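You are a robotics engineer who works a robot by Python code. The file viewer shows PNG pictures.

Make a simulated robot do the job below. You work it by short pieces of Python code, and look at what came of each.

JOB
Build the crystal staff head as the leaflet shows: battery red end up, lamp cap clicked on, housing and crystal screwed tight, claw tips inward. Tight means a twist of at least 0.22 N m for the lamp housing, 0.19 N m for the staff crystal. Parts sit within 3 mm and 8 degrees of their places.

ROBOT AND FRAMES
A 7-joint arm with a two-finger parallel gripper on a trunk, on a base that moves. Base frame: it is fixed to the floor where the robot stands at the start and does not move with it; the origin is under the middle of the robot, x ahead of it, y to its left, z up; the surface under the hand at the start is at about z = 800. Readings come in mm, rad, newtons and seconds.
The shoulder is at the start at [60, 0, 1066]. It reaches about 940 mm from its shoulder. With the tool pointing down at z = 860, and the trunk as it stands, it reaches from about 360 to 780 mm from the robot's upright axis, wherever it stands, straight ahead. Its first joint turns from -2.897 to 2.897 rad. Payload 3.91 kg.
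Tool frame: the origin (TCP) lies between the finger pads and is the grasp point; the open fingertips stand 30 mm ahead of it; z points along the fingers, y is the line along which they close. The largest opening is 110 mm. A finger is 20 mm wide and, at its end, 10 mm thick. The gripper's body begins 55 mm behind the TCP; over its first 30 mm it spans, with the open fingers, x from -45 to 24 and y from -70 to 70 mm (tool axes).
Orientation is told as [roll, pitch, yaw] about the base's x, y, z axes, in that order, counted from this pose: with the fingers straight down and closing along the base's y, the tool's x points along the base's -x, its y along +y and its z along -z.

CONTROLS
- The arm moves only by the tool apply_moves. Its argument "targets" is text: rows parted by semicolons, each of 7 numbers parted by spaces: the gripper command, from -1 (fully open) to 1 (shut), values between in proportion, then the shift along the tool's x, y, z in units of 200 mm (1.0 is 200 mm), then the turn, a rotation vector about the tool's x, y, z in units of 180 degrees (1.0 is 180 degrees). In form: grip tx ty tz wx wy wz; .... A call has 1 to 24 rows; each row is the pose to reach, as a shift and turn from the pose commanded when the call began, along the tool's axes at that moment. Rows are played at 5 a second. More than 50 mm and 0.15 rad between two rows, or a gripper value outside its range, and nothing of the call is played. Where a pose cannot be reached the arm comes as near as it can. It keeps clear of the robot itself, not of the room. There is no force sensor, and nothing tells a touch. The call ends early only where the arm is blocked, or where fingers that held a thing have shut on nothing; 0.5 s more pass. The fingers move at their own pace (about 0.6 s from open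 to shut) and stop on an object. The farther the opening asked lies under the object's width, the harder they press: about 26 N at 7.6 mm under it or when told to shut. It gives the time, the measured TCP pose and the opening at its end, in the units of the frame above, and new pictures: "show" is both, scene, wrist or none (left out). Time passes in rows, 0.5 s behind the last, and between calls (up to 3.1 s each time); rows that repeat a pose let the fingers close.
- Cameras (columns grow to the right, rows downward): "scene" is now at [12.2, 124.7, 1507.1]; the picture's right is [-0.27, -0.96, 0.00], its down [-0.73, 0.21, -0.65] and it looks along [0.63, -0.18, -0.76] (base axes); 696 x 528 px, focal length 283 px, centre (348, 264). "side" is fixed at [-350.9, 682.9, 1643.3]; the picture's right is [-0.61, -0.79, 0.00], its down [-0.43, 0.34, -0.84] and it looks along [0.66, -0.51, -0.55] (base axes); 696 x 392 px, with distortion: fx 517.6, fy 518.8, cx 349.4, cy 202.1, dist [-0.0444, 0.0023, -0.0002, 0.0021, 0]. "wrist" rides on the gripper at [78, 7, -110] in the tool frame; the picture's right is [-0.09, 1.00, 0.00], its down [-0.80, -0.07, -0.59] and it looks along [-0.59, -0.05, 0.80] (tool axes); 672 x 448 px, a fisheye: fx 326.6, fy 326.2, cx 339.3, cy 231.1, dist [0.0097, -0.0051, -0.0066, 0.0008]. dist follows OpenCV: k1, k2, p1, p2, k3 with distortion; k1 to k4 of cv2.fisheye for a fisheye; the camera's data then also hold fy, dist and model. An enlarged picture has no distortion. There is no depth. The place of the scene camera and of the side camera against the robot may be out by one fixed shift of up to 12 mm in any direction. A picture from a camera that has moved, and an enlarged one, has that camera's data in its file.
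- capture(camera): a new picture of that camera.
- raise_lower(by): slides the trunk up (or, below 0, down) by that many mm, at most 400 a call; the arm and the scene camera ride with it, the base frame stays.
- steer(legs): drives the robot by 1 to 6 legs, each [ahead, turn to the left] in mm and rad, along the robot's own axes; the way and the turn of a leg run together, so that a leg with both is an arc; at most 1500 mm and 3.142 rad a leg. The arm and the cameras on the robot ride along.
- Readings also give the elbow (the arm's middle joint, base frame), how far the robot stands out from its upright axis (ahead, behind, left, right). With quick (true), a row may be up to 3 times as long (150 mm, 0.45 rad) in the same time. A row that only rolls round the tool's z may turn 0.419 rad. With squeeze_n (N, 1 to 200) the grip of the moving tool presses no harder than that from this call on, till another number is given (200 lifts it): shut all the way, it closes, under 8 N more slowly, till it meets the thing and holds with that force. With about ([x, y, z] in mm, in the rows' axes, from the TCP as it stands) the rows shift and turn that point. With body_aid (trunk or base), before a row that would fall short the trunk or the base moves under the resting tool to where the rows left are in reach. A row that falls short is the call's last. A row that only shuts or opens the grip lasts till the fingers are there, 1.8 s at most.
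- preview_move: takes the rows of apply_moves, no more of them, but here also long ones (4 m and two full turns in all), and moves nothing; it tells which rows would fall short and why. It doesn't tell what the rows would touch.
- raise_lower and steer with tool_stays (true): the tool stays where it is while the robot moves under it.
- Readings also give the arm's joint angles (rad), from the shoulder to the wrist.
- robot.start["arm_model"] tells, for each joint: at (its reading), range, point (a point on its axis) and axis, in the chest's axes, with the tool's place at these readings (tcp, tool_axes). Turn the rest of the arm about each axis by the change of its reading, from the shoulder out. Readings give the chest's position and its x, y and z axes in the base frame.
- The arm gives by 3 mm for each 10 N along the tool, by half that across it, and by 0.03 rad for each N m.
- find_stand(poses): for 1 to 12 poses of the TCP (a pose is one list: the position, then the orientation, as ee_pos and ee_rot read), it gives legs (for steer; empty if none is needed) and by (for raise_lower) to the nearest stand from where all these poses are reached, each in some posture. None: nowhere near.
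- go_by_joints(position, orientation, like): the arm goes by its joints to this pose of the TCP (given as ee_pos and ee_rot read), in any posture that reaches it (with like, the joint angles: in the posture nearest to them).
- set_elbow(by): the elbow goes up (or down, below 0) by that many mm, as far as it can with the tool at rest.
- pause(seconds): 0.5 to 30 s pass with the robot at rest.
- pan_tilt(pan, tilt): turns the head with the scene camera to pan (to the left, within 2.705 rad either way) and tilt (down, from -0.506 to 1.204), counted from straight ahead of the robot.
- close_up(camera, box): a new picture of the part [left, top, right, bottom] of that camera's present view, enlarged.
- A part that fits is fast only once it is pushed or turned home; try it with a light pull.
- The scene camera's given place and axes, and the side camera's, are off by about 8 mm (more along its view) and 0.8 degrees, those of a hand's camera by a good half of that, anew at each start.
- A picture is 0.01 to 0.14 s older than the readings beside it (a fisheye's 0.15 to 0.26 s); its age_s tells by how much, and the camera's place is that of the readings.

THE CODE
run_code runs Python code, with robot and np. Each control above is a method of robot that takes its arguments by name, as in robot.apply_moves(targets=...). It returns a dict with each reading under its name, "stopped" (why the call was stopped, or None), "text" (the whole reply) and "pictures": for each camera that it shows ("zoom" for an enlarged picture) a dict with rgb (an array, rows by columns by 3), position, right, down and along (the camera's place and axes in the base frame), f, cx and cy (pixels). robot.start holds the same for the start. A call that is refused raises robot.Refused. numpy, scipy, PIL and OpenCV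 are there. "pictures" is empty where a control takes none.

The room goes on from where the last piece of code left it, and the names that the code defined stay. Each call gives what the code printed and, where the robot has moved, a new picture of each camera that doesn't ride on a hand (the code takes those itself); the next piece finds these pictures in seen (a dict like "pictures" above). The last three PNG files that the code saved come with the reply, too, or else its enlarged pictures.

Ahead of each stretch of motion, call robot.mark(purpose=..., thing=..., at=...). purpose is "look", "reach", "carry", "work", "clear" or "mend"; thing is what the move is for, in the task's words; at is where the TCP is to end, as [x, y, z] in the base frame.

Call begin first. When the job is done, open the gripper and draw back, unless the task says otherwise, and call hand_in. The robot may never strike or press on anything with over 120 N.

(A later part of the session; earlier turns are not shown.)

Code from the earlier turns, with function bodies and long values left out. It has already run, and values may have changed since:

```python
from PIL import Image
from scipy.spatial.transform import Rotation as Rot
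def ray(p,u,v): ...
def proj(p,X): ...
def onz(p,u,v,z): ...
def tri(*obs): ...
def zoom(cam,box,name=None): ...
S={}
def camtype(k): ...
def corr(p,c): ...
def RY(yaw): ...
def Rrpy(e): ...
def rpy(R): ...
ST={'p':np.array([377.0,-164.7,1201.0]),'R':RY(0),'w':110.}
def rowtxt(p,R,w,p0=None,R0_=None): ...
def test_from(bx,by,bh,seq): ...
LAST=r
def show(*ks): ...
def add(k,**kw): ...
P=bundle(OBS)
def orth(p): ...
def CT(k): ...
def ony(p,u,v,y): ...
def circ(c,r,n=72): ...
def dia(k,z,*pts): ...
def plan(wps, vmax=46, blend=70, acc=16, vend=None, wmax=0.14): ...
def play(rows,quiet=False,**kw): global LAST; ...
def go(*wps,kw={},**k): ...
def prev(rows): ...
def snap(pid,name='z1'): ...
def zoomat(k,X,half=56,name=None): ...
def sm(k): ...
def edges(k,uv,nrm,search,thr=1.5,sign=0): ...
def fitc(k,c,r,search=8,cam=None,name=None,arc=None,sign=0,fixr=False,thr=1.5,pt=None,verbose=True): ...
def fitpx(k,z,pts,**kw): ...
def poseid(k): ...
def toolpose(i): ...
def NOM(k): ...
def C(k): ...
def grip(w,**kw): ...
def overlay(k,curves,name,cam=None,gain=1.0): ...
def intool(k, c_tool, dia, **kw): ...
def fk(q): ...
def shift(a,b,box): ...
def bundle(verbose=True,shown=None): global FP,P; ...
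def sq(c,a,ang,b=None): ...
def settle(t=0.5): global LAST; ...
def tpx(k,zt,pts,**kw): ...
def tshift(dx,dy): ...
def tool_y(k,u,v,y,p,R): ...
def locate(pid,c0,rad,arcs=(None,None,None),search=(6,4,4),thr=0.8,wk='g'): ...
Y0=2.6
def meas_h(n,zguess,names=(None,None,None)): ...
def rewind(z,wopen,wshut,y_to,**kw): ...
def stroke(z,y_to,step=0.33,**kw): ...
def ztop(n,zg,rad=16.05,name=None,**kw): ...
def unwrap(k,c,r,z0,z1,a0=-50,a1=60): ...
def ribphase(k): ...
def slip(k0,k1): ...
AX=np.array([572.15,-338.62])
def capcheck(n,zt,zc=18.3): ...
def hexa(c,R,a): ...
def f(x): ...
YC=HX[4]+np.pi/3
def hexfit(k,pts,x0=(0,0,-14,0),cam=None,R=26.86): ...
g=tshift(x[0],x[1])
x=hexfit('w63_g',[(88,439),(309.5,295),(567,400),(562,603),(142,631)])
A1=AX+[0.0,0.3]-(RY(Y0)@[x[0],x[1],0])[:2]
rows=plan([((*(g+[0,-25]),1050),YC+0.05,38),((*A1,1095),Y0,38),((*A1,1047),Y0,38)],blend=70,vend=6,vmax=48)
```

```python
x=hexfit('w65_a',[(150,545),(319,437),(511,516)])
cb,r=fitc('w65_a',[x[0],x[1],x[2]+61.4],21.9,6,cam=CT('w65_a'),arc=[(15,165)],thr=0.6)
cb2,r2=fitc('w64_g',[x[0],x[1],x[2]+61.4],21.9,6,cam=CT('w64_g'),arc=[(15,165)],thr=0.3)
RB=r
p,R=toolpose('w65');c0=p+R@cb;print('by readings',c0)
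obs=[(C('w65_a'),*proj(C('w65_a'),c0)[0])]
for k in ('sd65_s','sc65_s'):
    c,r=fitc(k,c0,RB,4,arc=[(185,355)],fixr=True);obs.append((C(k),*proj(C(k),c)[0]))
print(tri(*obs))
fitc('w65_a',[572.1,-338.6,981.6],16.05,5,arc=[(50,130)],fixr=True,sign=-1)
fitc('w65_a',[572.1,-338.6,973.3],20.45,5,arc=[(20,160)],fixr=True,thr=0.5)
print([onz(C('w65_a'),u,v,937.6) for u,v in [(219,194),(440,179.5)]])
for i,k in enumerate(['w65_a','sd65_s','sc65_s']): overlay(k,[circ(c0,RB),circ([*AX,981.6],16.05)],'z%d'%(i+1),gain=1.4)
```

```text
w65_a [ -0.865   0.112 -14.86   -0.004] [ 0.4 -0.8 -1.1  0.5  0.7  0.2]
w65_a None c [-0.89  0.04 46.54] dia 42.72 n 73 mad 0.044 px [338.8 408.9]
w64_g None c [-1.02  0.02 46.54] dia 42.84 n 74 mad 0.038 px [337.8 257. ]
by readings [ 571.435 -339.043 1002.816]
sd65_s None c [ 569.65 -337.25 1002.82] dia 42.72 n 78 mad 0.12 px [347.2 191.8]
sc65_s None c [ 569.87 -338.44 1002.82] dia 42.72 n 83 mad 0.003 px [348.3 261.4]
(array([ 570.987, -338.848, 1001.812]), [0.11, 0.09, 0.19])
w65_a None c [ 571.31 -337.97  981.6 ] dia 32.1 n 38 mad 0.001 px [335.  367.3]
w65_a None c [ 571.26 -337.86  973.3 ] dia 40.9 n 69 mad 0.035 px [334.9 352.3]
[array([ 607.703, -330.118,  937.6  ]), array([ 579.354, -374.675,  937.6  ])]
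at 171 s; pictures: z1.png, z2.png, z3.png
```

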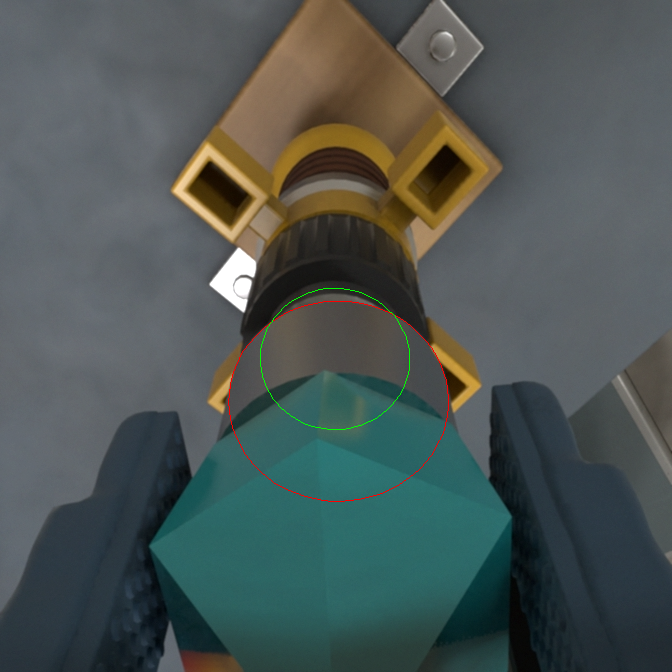

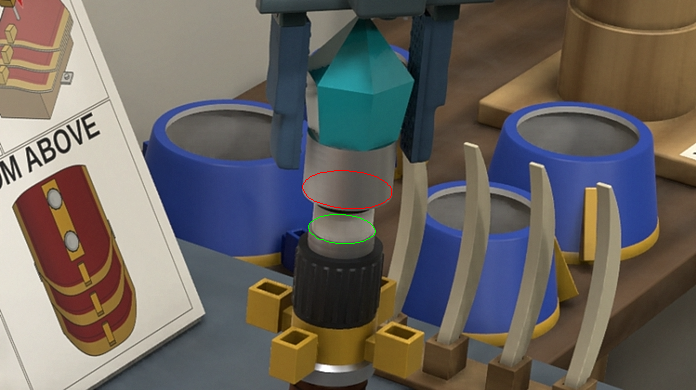

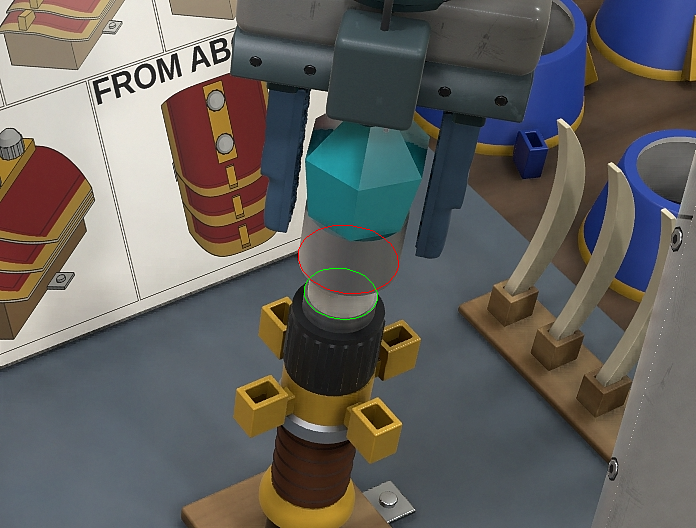

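```python
A1=ST['p'][:2]+[0.45,0.7]
play([np.r_[*A1,z,Y0,38] for z in (1045,1042,1038,1033,1030)]);settle()
def crcheck(n,names=('z1','z2','z3')):
    snap('w%d'%n,None);k='w%d_a'%n;S[k]=zoom('wrist',[226,50,446,270],names[0]);zoomat('sd%d_s'%n,[571,-339,1000],58,names[1]);zoomat('sc%d_s'%n,[571,-339,1000],58,names[2])
    cb,r=fitc(k,[-0.9,0.04,46.5],RB,8,cam=CT(k),arc=[(15,165)],thr=0.6,fixr=True)
    p,R=toolpose('w%d'%n);c0=p+R@cb;obs=[(C(k),*proj(C(k),c0)[0])]
    for kk in ('sd%d_s'%n,'sc%d_s'%n):
        c,r=fitc(kk,c0,RB,4,arc=[(185,355)],fixr=True,sign=-1);obs.append((C(kk),*proj(C(kk),c)[0]))
    print('by readings',c0,'tri',*tri(*obs))
    fitc(k,[572.1,-338.6,937.6],20.95,6,arc=[(50,130)],fixr=True,thr=0.5)
crcheck(66)
fitc('w66_a',[572.1,-338.6,973.3],20.45,5,arc=[(30,150)],fixr=True,thr=0.5)
```

```text
rows 5 cmd [ 573.38 -337.94 1030.  ] 2.6 d [-1.1  0.4  0.6] rot [0.002, -0.003, 2.6] w 52.9 q [0.688, 0.349, 0.445, 1.892, -0.183, 0.942, -2.756] trunk [-511.0, 99.0] t 172.6
settled d [-1.2  0.4  0.7] rot [0.0, -0.003, 2.6] w 52.9 q [0.688, 0.349, 0.445, 1.89, -0.183, 0.942, -2.756] t 173.1
w66 cam-derived d [-1.4  0.1  1.4] [ 0.    -0.003  2.6  ]
w66_a None c [-0.87  0.03 46.5 ] dia 42.72 n 74 mad 0.005 px [338.7 408.9]
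sd66_s None c [ 570.65 -336.07  984.55] dia 42.72 n 79 mad 0.009 px [340.9 226. ]
sc66_s None c [ 570.64 -336.69  984.55] dia 42.72 n 72 mad 0.007 px [338.7 291.7]
by readings [ 571.218 -337.212  984.554] tri [ 571.155 -336.94   984.064] [0.18, 0.21, 0.04]
w66_a None c [ 570.91 -338.87  937.6 ] dia 41.9 n 39 mad 0.053 px [345.1 316.6]
w66_a None c [ 571.   -338.31  973.3 ] dia 40.9 n 59 mad 0.032 px [343.7 381.8]
at 173 s; pictures: scene, side, z1.png, z2.png, z3.png
```

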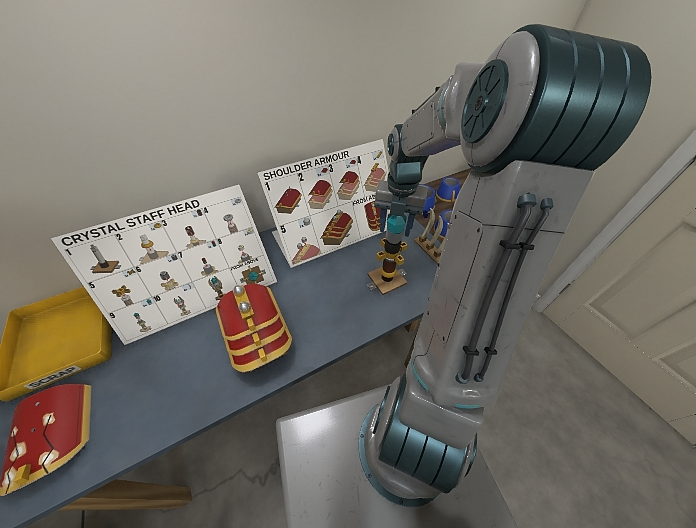

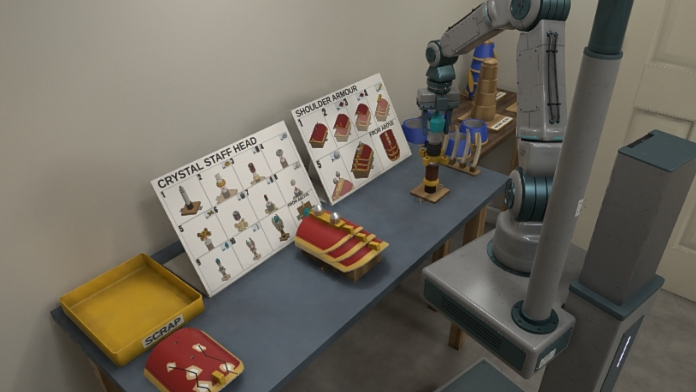

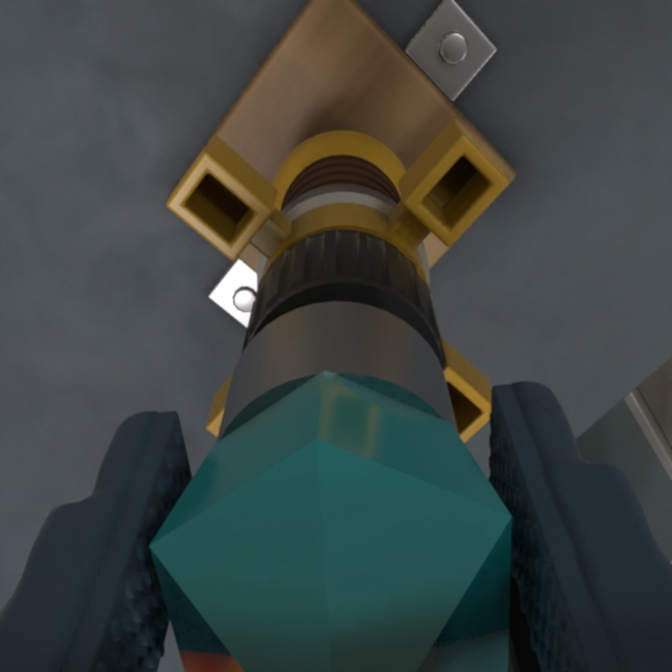

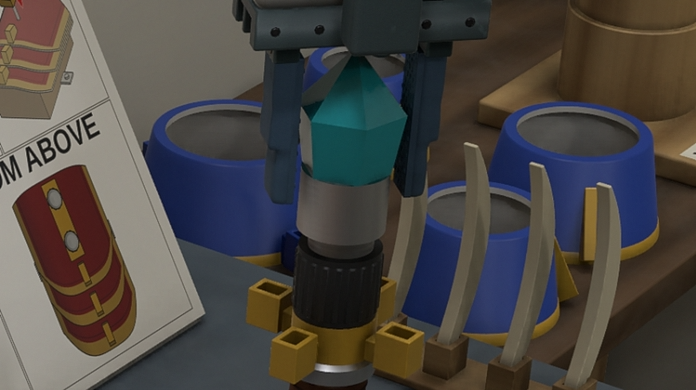

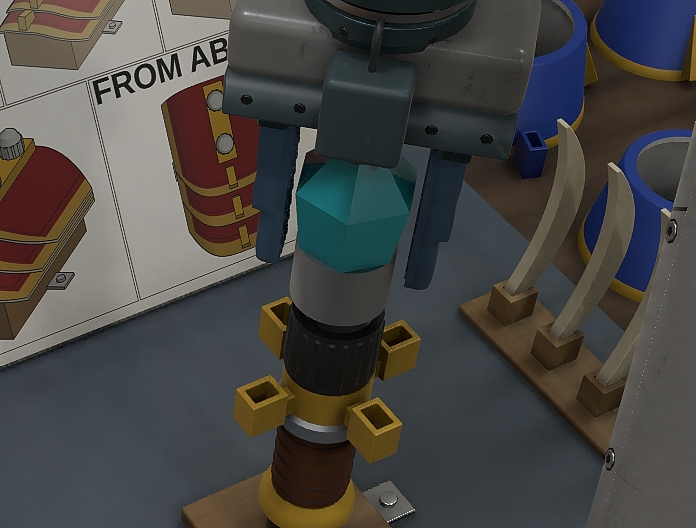

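```python
A1=ST['p'][:2]+[0.25,-1.15]
play([np.r_[*A1,z,Y0,38] for z in (1029.5,1028,1026,1024)]);settle()
crcheck(67)
```

```text
rows 4 cmd [ 573.63 -339.09 1024.  ] 2.6 d [-1.  -0.1  3.2] rot [0.002, -0.002, 2.6] w 52.9 q [0.688, 0.358, 0.442, 1.894, -0.188, 0.932, -2.754] trunk [-511.0, 99.0] t 174.1
settled d [-0.9 -0.1  3.2] rot [0.002, -0.002, 2.6] w 52.9 q [0.688, 0.358, 0.442, 1.894, -0.188, 0.932, -2.754] t 174.6
w67 cam-derived d [-0.  -0.6  3.1] [0.002 0.001 2.601]
w67_a None c [-0.91 -0.01 46.5 ] dia 42.72 n 74 mad 0.038 px [338.6 409.1]
sd67_s None c [ 570.16 -336.57  980.66] dia 42.72 n 79 mad 0.01 px [341.7 233.3]
sc67_s None c [ 570.54 -337.75  980.66] dia 42.72 n 70 mad 0.006 px [340.  297.8]
by readings [ 572.308 -339.036  980.657] tri [ 571.833 -338.531  979.329] [0.13, 0.11, 0.11]
w67_a None c [ 571.51 -338.28  937.6 ] dia 41.9 n 39 mad 0.051 px [337.7 330.8]
at 175 s; pictures: scene, side, z1.png, z2.png, z3.png
```

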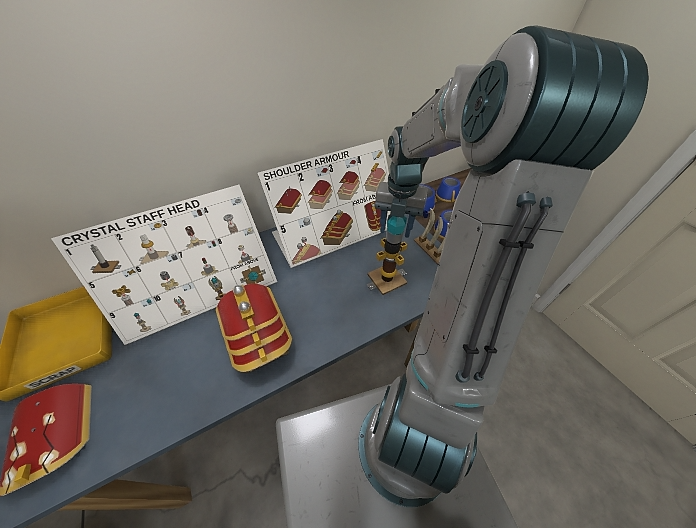

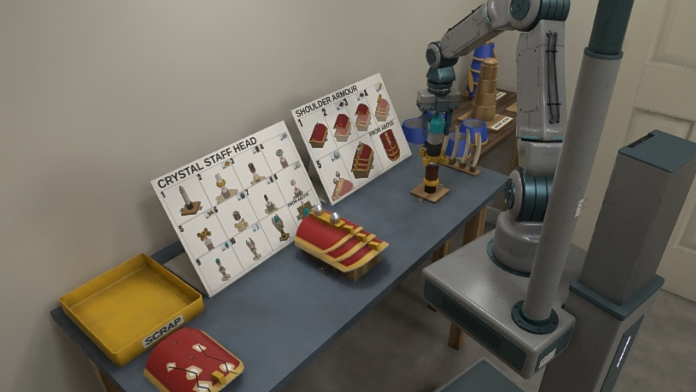

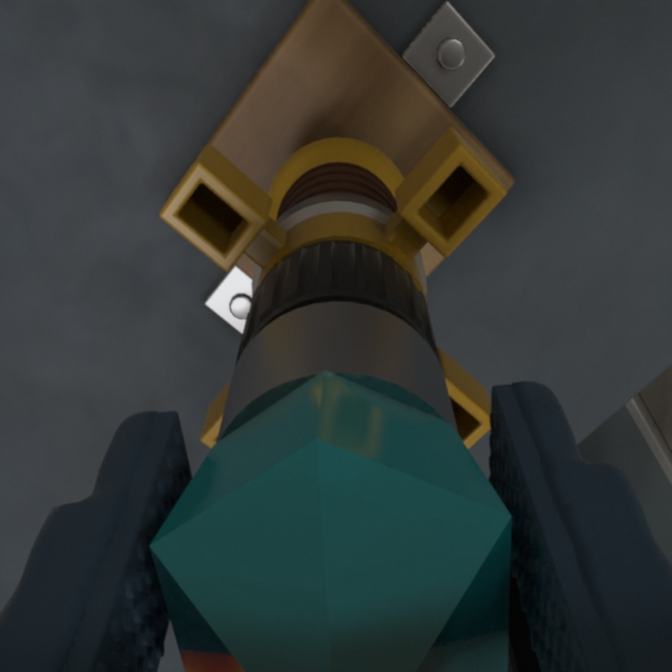

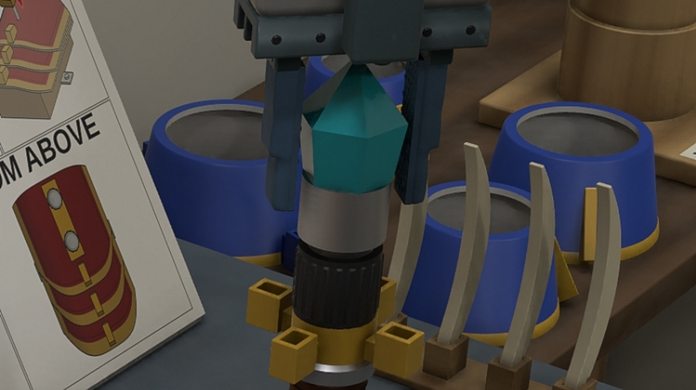

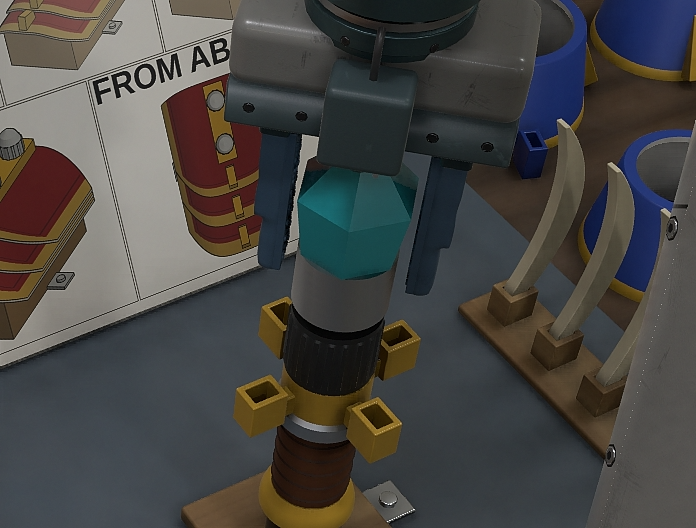

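```python
def zbot(n,zg,name=None):
    k='sd%d_s'%n;zoomat(k,[571,-339,1000],58,name)
    c,r=fitc(k,[572.1,-338.6,zg],RB,5,sign=-1,fixr=True,verbose=False,arc=[(195,345)]);o,d=ray(C(k),*proj(C(k),c)[0])
    t=((np.array([572.1,-338.6])-o[:2])@d[:2])/(d[:2]@d[:2]);return (o+t*d).round(2)
print(zbot(67,979.2))
robot.mark(purpose='work',thing='staff crystal',at=[572.4,-338.5,1020])
off=np.array([-0.88,0,0]);cen=(ST['p']+ST['R']@off)[:2];print(cen)
cen2=np.array([572.5,-338.4])
rows=[]
for t in np.linspace(0,1,23)[1:]:
    y=Y0-np.pi*t;rows.append(np.r_[cen+(cen2-cen)*t-(RY(y)@off)[:2],1024-1.0*t,y,38])
play(rows)
print(zbot(68,978.3,'z2'));S['w68_a']=zoom('wrist',[226,50,446,270],'z1')
```

```text
[ 572.04 -338.65  979.32]
[ 572.872 -338.634]
rows 22 cmd [ 571.75 -337.95 1023.  ] -0.542 d [0.2 0.4 2.3] rot [0.001, -0.004, -0.535] w 52.9 q [0.199, 0.328, -0.152, 1.906, 0.063, 0.909, 0.157] trunk [-511.0, 99.0] t 179.4
[ 572.03 -338.67  977.77]
at 179 s; pictures: scene, side, z2.png, z1.png
```

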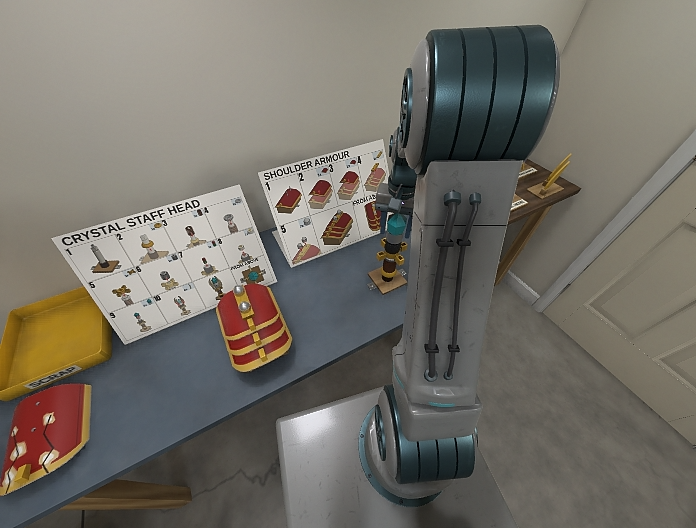

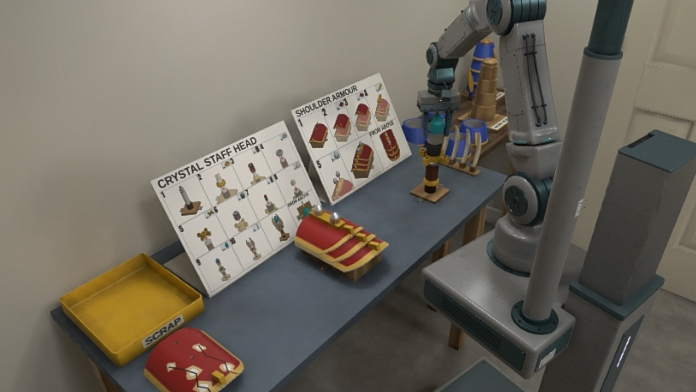

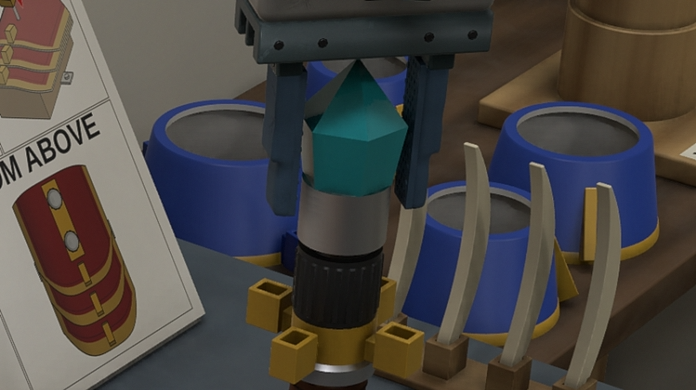

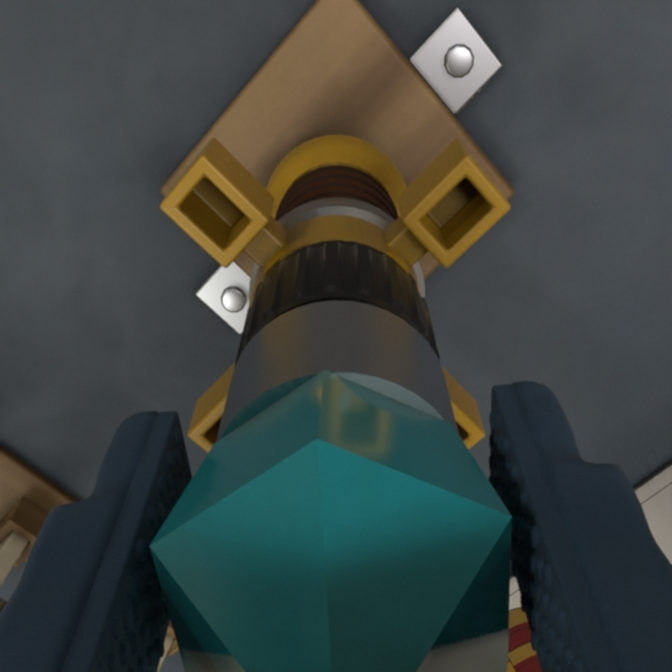

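```python
A1=np.array([572.4,-338.4])
y0=ST['yaw']
rows=[np.r_[cen2-(RY(y)@off)[:2],1023-1.7*t,y,38] for t in np.linspace(0,1,24)[1:] for y in [y0+(-3.93-y0)*t]]
prev(rows);play(rows)
print(zbot(69,976.2))
rewind(1022.6,66,38,Y0)
S['w70_a']=zoom('wrist',[226,50,446,270],'z1');print(zbot(70,976.2))
y0=ST['yaw']
rows=[np.r_[*A1,1021.5,y0-0.1,38]]+[np.r_[*A1,1021.5,y,38] for y in np.linspace(y0-0.1,-0.2,9)[1:]]+[np.r_[*A1,1020,-0.34,38]]+[np.r_[*A1,1020,y,38] for y in np.linspace(-0.34,-2.9,9)[1:]]+[np.r_[*A1,1019.6,-3.0,38]]
play(rows)
S['w71_a']=zoom('wrist',[226,50,446,270],'z2');print(zbot(71,973.5,'z3'))
```

```text
23 every row is in reach
rows 23 cmd [ 573.12 -339.02 1021.3 ] -3.93 d [-0.2 -0.6  2.5] rot [-0.003, -0.002, 2.35] w 52.9 q [-0.559, 0.637, -1.204, 1.895, 0.679, 1.098, 3.014] trunk [-511.0, 99.0] t 184.3
[ 572.02 -338.67  976.17]
rows 21 cmd [ 572.4 -338.4 1022.6] 2.6 d [ 1.1 -0.4  2.2] rot [0.002, -0.003, 2.595] w 51.3 q [0.44, 0.337, 0.14, 1.895, -0.061, 0.918, -2.866] trunk [-511.0, 99.0] t 189.7
[ 572.01 -338.69  976.16]
rows 19 cmd [ 572.4 -338.4 1019.6] -3.0 d [ 1.2 -0.3  1.5] rot [0.003, 0.002, -3.002] w 51.6 q [-0.461, 0.527, -1.014, 1.904, 0.527, 1.004, 2.215] trunk [-511.0, 99.0] t 193.9
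[ 572.07 -338.63  973.5 ]
at 194 s; pictures: scene, side, z1.png, z2.png, z3.png
```

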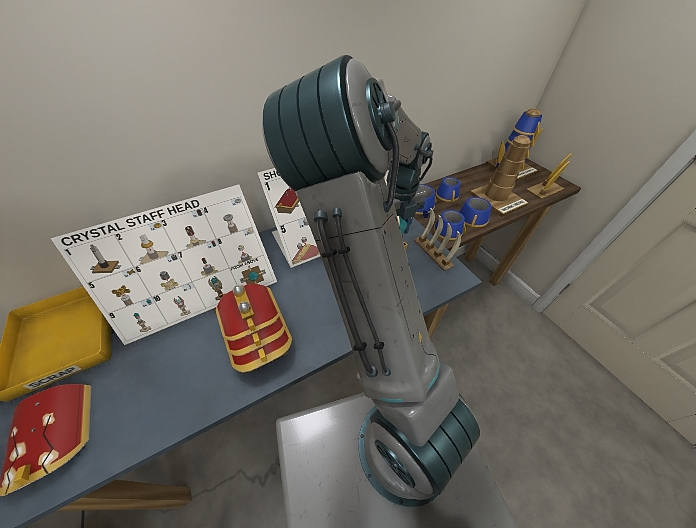

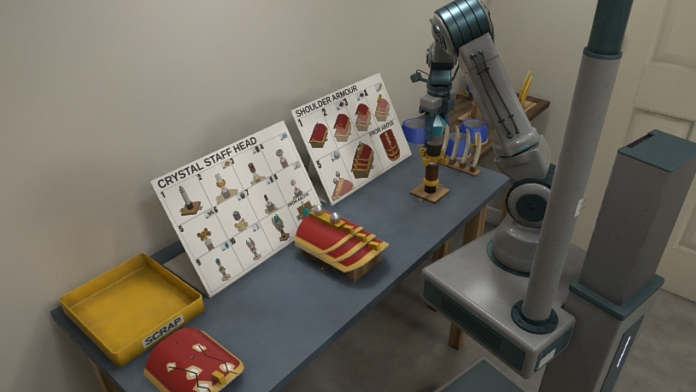

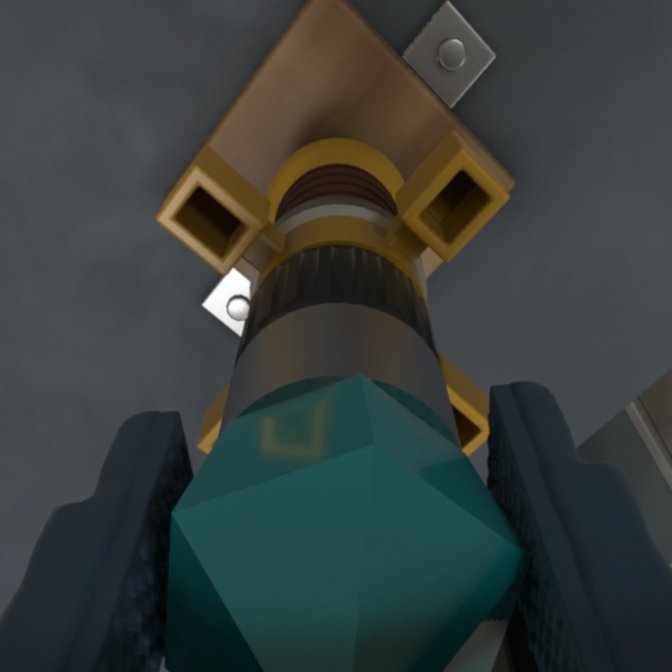

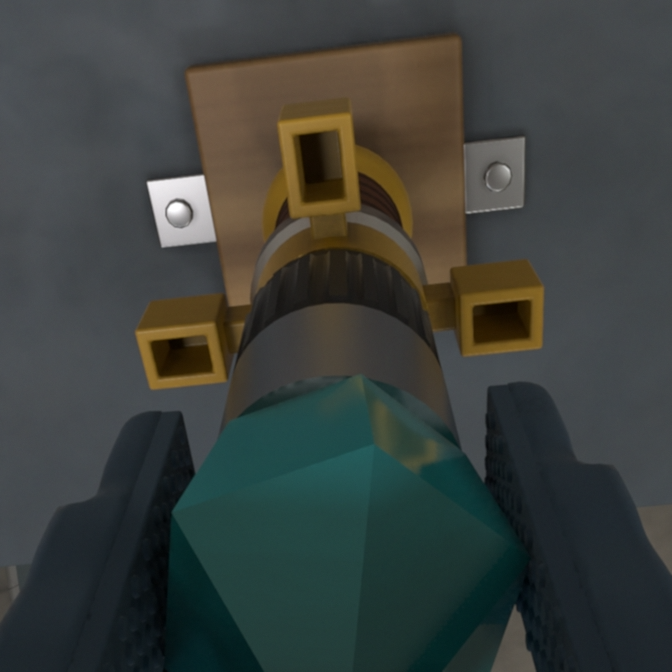

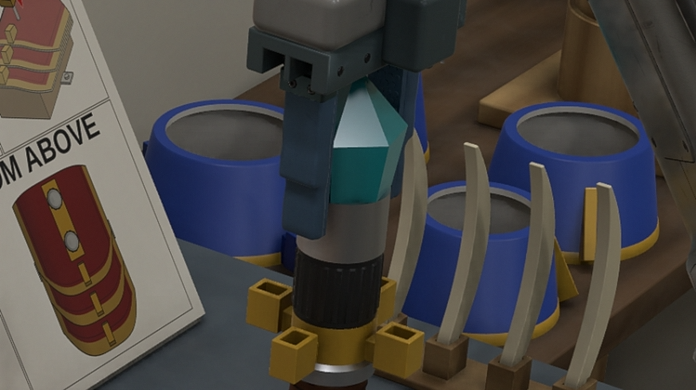

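```python
play([np.r_[*A1,1019.8,y,38] for y in (-3.12,-3.25,-3.36,-3.46,-3.55,-3.63,-3.70)])
snap('w72',None);S['w72_a']=zoom('wrist',[226,50,446,270],'z1');print(zbot(72,973.3,'z2'))
print('lag',(LAST['ee_rot'][2]-ST['yaw']+np.pi)%(2*np.pi)-np.pi,(rpy(fk(LAST['joint angles'])[1])[2]-ST['yaw']+np.pi)%(2*np.pi)-np.pi)
```

```text
rows 7 cmd [ 572.4 -338.4 1019.8] -3.7 d [-0.1  0.1  0.5] rot [0.001, 0.0, 2.592] w 53.1 q [-0.548, 0.62, -1.171, 1.906, 0.654, 1.068, 2.794] trunk [-511.0, 99.0] t 195.6
w72 cam-derived d [-0.6  0.   1.2] [0.001 0.001 2.593]
[ 572.09 -338.61  973.3 ]
lag 0.008814692820413583 0.009653228754267218
at 196 s; pictures: scene, side, z1.png, z2.png
```

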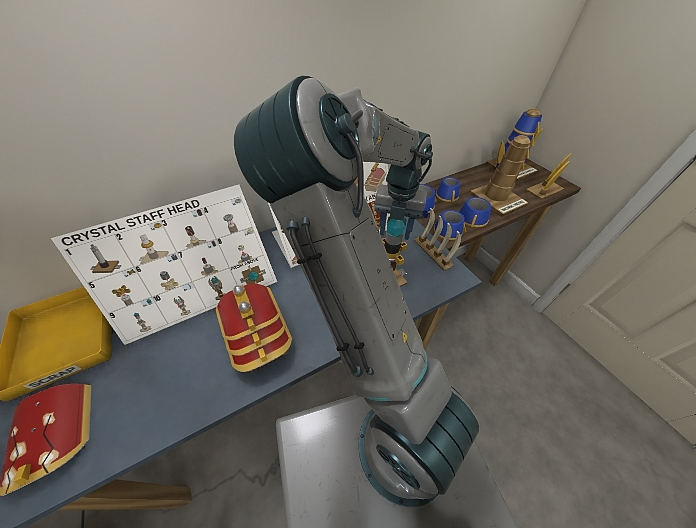

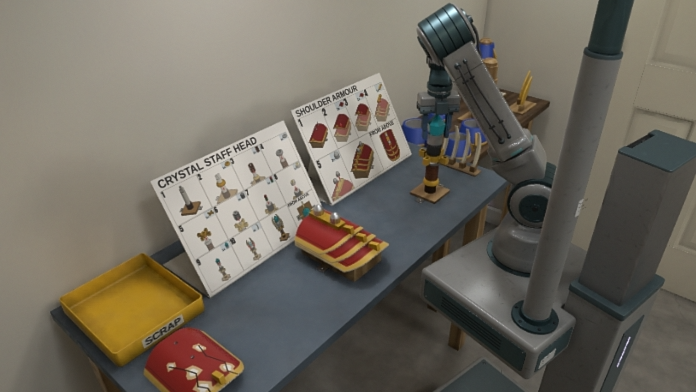

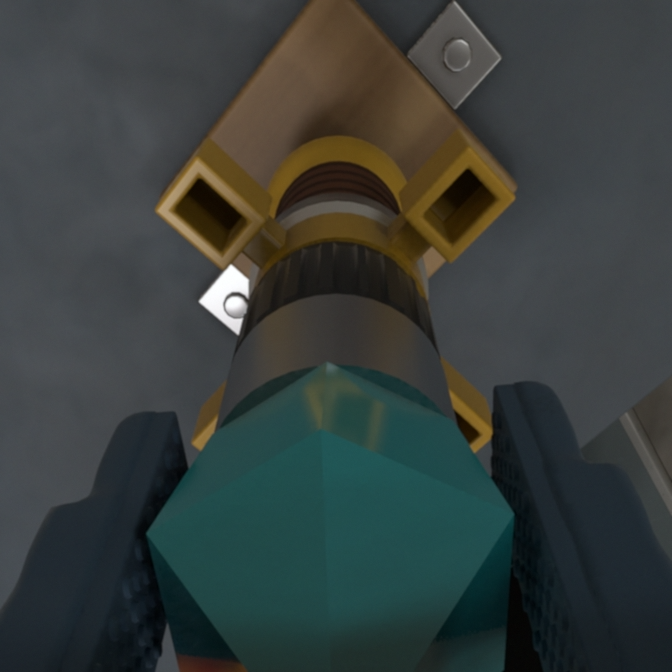

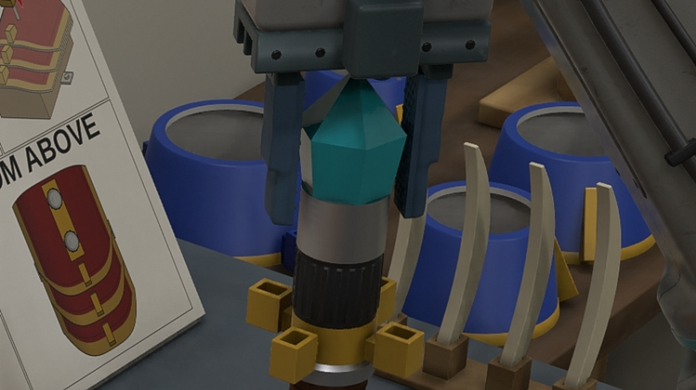

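```python
x=hexfit('w72_a',[(147,534),(324,428),(514,515)],cam=C('w72_a'),x0=(572,-338.6,1034.7,0.5));print(np.degrees(x[3]-0.355))
robot.mark(purpose='clear',thing='staff crystal',at=[*A1,1110])
grip(72)
zoomat('sd73_c',[630,-530,880],58,'z1');zoomat('sc73_c',[630,-530,880],58,'z2')
print([ (n,P[n].round(1)) for n in ('tip0','tip1','tip2','tip3')])
Image.fromarray(S['sc1_claw']['rgb']).crop((190,60,530,470)).resize((1020,1230),Image.LANCZOS).save('z3.png')
```

```text
w72_a [ 572.677 -338.57  1036.335    0.467] [ 0.4 -1.1 -1.2  1.   0.9  0. ]
6.393035694052819
rows 1 cmd [ 572.4 -338.4 1019.8] -3.7 d [ 0.  -0.3 -0.2] rot [0.002, 0.001, 2.586] w 72.0 q [-0.548, 0.621, -1.171, 1.908, 0.658, 1.066, 2.8] trunk [-511.0, 99.0] t 195.9
[('tip0', array([ 692.7, -516.5,  944.8])), ('tip1', array([ 654.3, -525.9,  944. ])), ('tip2', array([ 615.3, -534.3,  944.2])), ('tip3', array([ 576.3, -543. ,  944.1]))]
at 196 s; pictures: scene, side, z1.png, z2.png, z3.png
```

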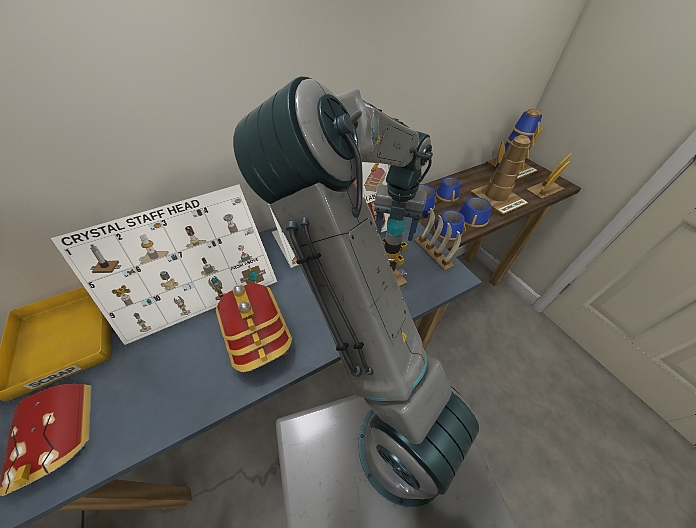

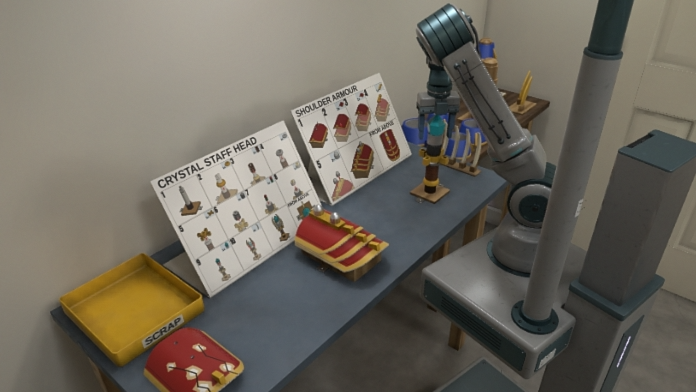

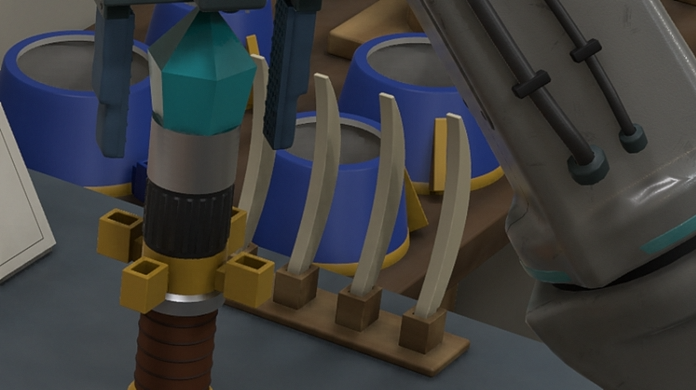

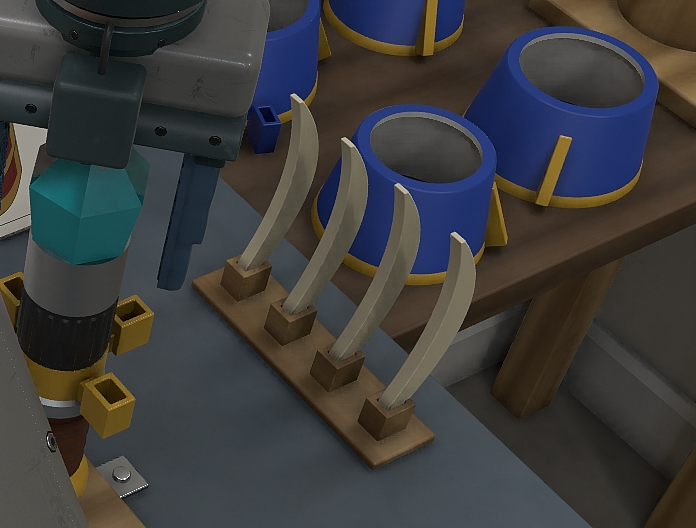

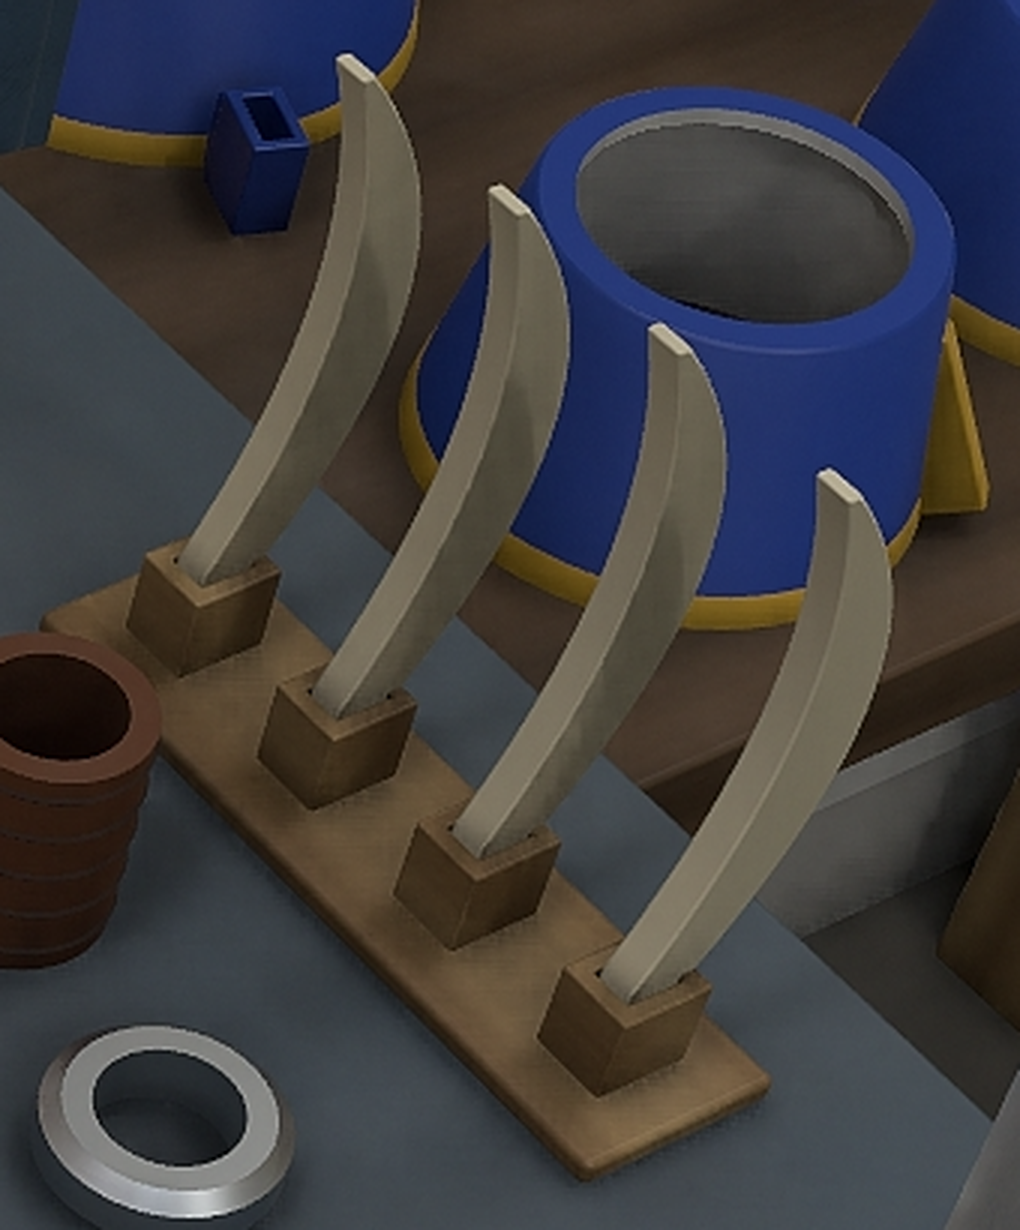

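```python
cx=lambda u,v:(190+u/3,60+v/3)
S['sd73_big']=S['sd73_c']
# rack socket top corners (near-left, near-right, far-left) in scene; height from side
sk={3:[(626,1029),(711,988),(566,964)],2:[(476,882),(560,843),(420,822)],1:[(333,738),(416,702),(277,686)],0:[(197,606),(280,569),(145,553)]}
print(tri((C('sc1_claw'),*cx(626,1029)),(C('sd73_c'),428,323)))
print(tri((C('sc1_claw'),*cx(476,882)),(C('sd73_c'),362,300)))
t=np.array([P['tip%d'%i] for i in range(4)]);dv=np.polyfit(np.arange(4),t[:,:2],1)[0];ar=np.arctan2(-dv[1],-dv[0]);print('row angle',ar,np.linalg.norm(dv))
ed=np.array([np.cos(ar),np.sin(ar),0]);es=np.array([-np.sin(ar),np.cos(ar),0])
def onplane(k,u,v,n,X):
    o,d=ray(C(k),u,v);return o+d*((X-o)@n)/(d@n)
X=P['tip3']-4.2*ed
for nm,pts in (('inner',[(848,509),(845,580),(828,670),(795,760),(745,850),(690,930),(633,1000)]),('outer',[(864,500),(885,550),(891,600),(878,680),(845,760),(790,845),(735,920),(688,978)])):
    print(nm,[(round(float((q-P['tip3'])@es),1),round(float(q[2]),1)) for q in [onplane('sc1_claw',*cx(u,v),ed,X) for u,v in pts]])
for zs in (827,):
    for i,pts in sk.items():
        Q=np.array([onz(C('sc1_claw'),*cx(u,v),zs) for u,v in pts]);c=(Q[1]+Q[2])/2
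        print(i,c.round(1),'size',np.linalg.norm(Q[1]-Q[0]).round(1),np.linalg.norm(Q[2]-Q[0]).round(1),'tip-sock d,s',((P['tip%d'%i]-c)@ed).round(1),((P['tip%d'%i]-c)@es).round(1))
# hub sockets from the earlier close view
snapk='w21_a';zt=P['h21'][2];Rh=Rot.from_euler('z',0.2125).as_matrix()
print([(Rh.T@(onz(C(snapk),u,v,zt)-P['h21'])).round(1)[:2] for u,v in [(277,114),(343,110),(350,203),(288,207),(513,338),(592,334),(586,379),(511,383)]])
Image.fromarray(np.clip(S['w19_g']['rgb']*1.6,0,255).astype(np.uint8)).crop((220,50,380,240)).resize((800,950),Image.LANCZOS).save('z1.png')
```

```text
(array([ 566.386, -533.948,  825.811]), [0.42, 0.42])
(array([ 605.574, -524.924,  826.132]), [0.81, 0.81])
row angle 0.2224915956409776 39.786596564785214
inner [(1.6, 943.2), (-5.1, 924.4), (-10.4, 901.2), (-11.6, 879.0), (-8.0, 858.4), (-1.8, 841.1), (6.4, 827.0)]
outer [(-1.6, 943.7), (-12.4, 927.8), (-19.6, 913.1), (-25.2, 891.6), (-25.5, 872.0), (-20.1, 853.4), (-13.4, 837.6), (-6.8, 825.7)]
3 [ 575.7 -541.4  827. ] size 19.6 16.9 tip-sock d,s 0.3 -1.7
2 [ 614.3 -532.7  827. ] size 19.7 16.4 tip-sock d,s 0.6 -1.7
1 [ 653.6 -523.8  827. ] size 19.5 15.6 tip-sock d,s 0.3 -2.2
0 [ 692.9 -515.5  827. ] size 20.1 16.2 tip-sock d,s -0.5 -1.0
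[array([-44. ,  -4.6]), array([-43.7,   4.8]), array([-30.4,   4.7]), array([-30.5,  -4.7]), array([-5. , 30.1]), array([-4.6, 43.3]), array([ 4.2, 43.1]), array([ 3.9, 30.1])]
at 196 s; pictures: z1.png
```

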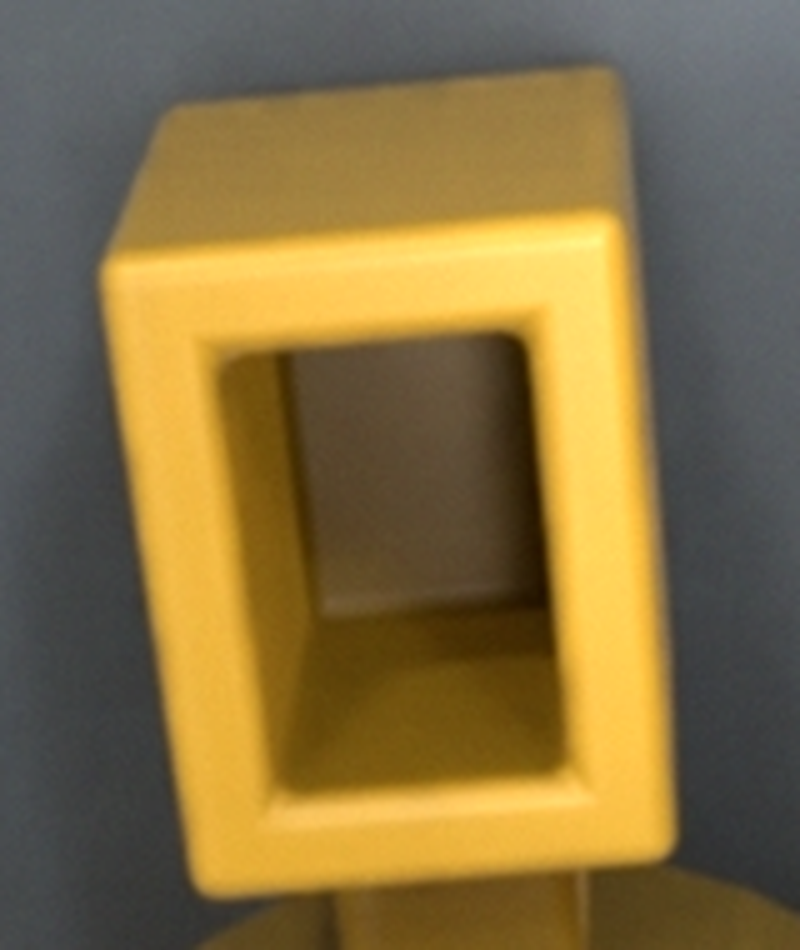

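```python
YP=ar-np.pi/2
g=(P['tip3']-10.5*es)[:2]
robot.mark(purpose='reach',thing='claw',at=[*g,911])
rows=plan([((*A1,1125),-3.35,72),((*(g+[0,20]),1100),-1.7,26),((*g,1010),YP,24),((*g,925),YP,24)],blend=30,vend=7);prev(rows);print(rows.round(2))
```

```text
23 every row is in reach
[[ 572.4  -338.4  1033.88   -3.65   72.  ]
 [ 572.4  -338.4  1062.04   -3.56   72.  ]
 [ 572.41 -338.81 1101.43   -3.42   71.9 ]
 [ 572.7  -347.76 1117.99   -3.29   69.79]
 [ 573.14 -361.55 1121.59   -3.16   66.53]
 [ 573.64 -377.28 1120.01   -3.02   62.82]
 [ 574.15 -393.19 1117.97   -2.89   59.06]
 [ 574.66 -409.09 1115.93   -2.75   55.31]
 [ 575.17 -425.   1113.89   -2.62   51.55]
 [ 575.68 -440.9  1111.85   -2.48   47.8 ]
 [ 576.19 -456.81 1109.81   -2.35   44.04]
 [ 576.7  -472.71 1107.77   -2.21   40.29]
 [ 577.21 -488.61 1105.73   -2.08   36.54]
 [ 577.71 -504.51 1103.66   -1.94   32.78]
 [ 578.18 -519.74 1098.97   -1.81   29.27]
 [ 578.53 -533.11 1086.95   -1.67   26.44]
 [ 578.63 -542.38 1058.83   -1.54   25.09]
 [ 578.63 -549.37 1025.8    -1.42   24.39]
 [ 578.63 -552.96  992.34   -1.35   24.03]
 [ 578.63 -553.24  965.41   -1.35   24.  ]
 [ 578.63 -553.24  945.2    -1.35   24.  ]
 [ 578.63 -553.24  931.73   -1.35   24.  ]
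 [ 578.63 -553.24  925.     -1.35   24.  ]]
at 196 s; pictures: scene, side
```

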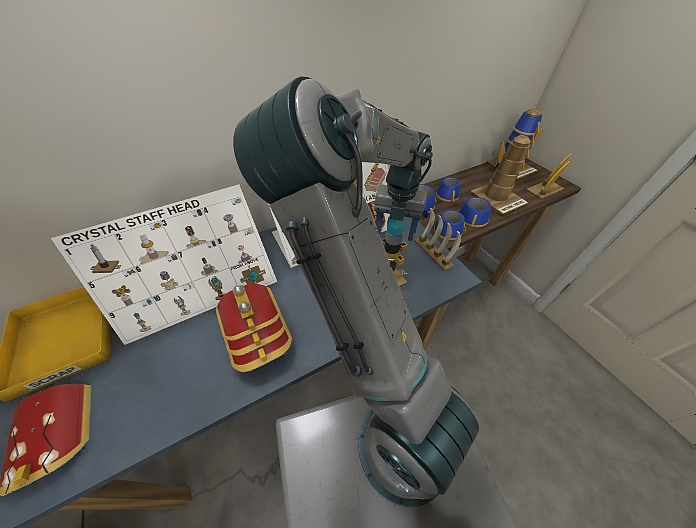

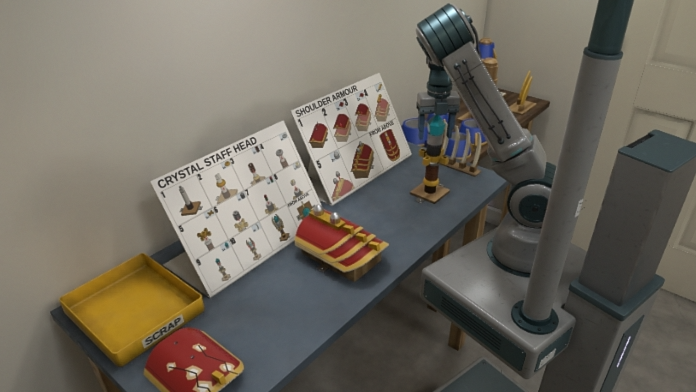

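```python
play(rows);settle()
snap('w74',None);S['w74_g']=zoom('wrist',[246,100,426,280],'z1');zoomat('sd74_c',[590,-540,880],58,'z2');zoomat('sc74_c',[590,-540,880],58,'z3')
```

```text
rows 23 cmd [ 578.63 -553.24  925.  ] -1.348 d [-2.9  0.8  1.7] rot [0.0, 0.002, -1.349] w 23.6 q [0.332, 0.782, -0.539, 1.562, 0.469, 0.934, 0.323] trunk [-511.0, 99.0] t 200.9
settled d [-2.8  0.8  1.9] rot [0.0, 0.002, -1.349] w 23.6 q [0.332, 0.782, -0.539, 1.562, 0.469, 0.934, 0.323] t 201.4
w74 cam-derived d [-3.1 -0.4  0.2] [-0.001  0.005 -1.351]
at 201 s; pictures: scene, side, z1.png, z2.png, z3.png
```

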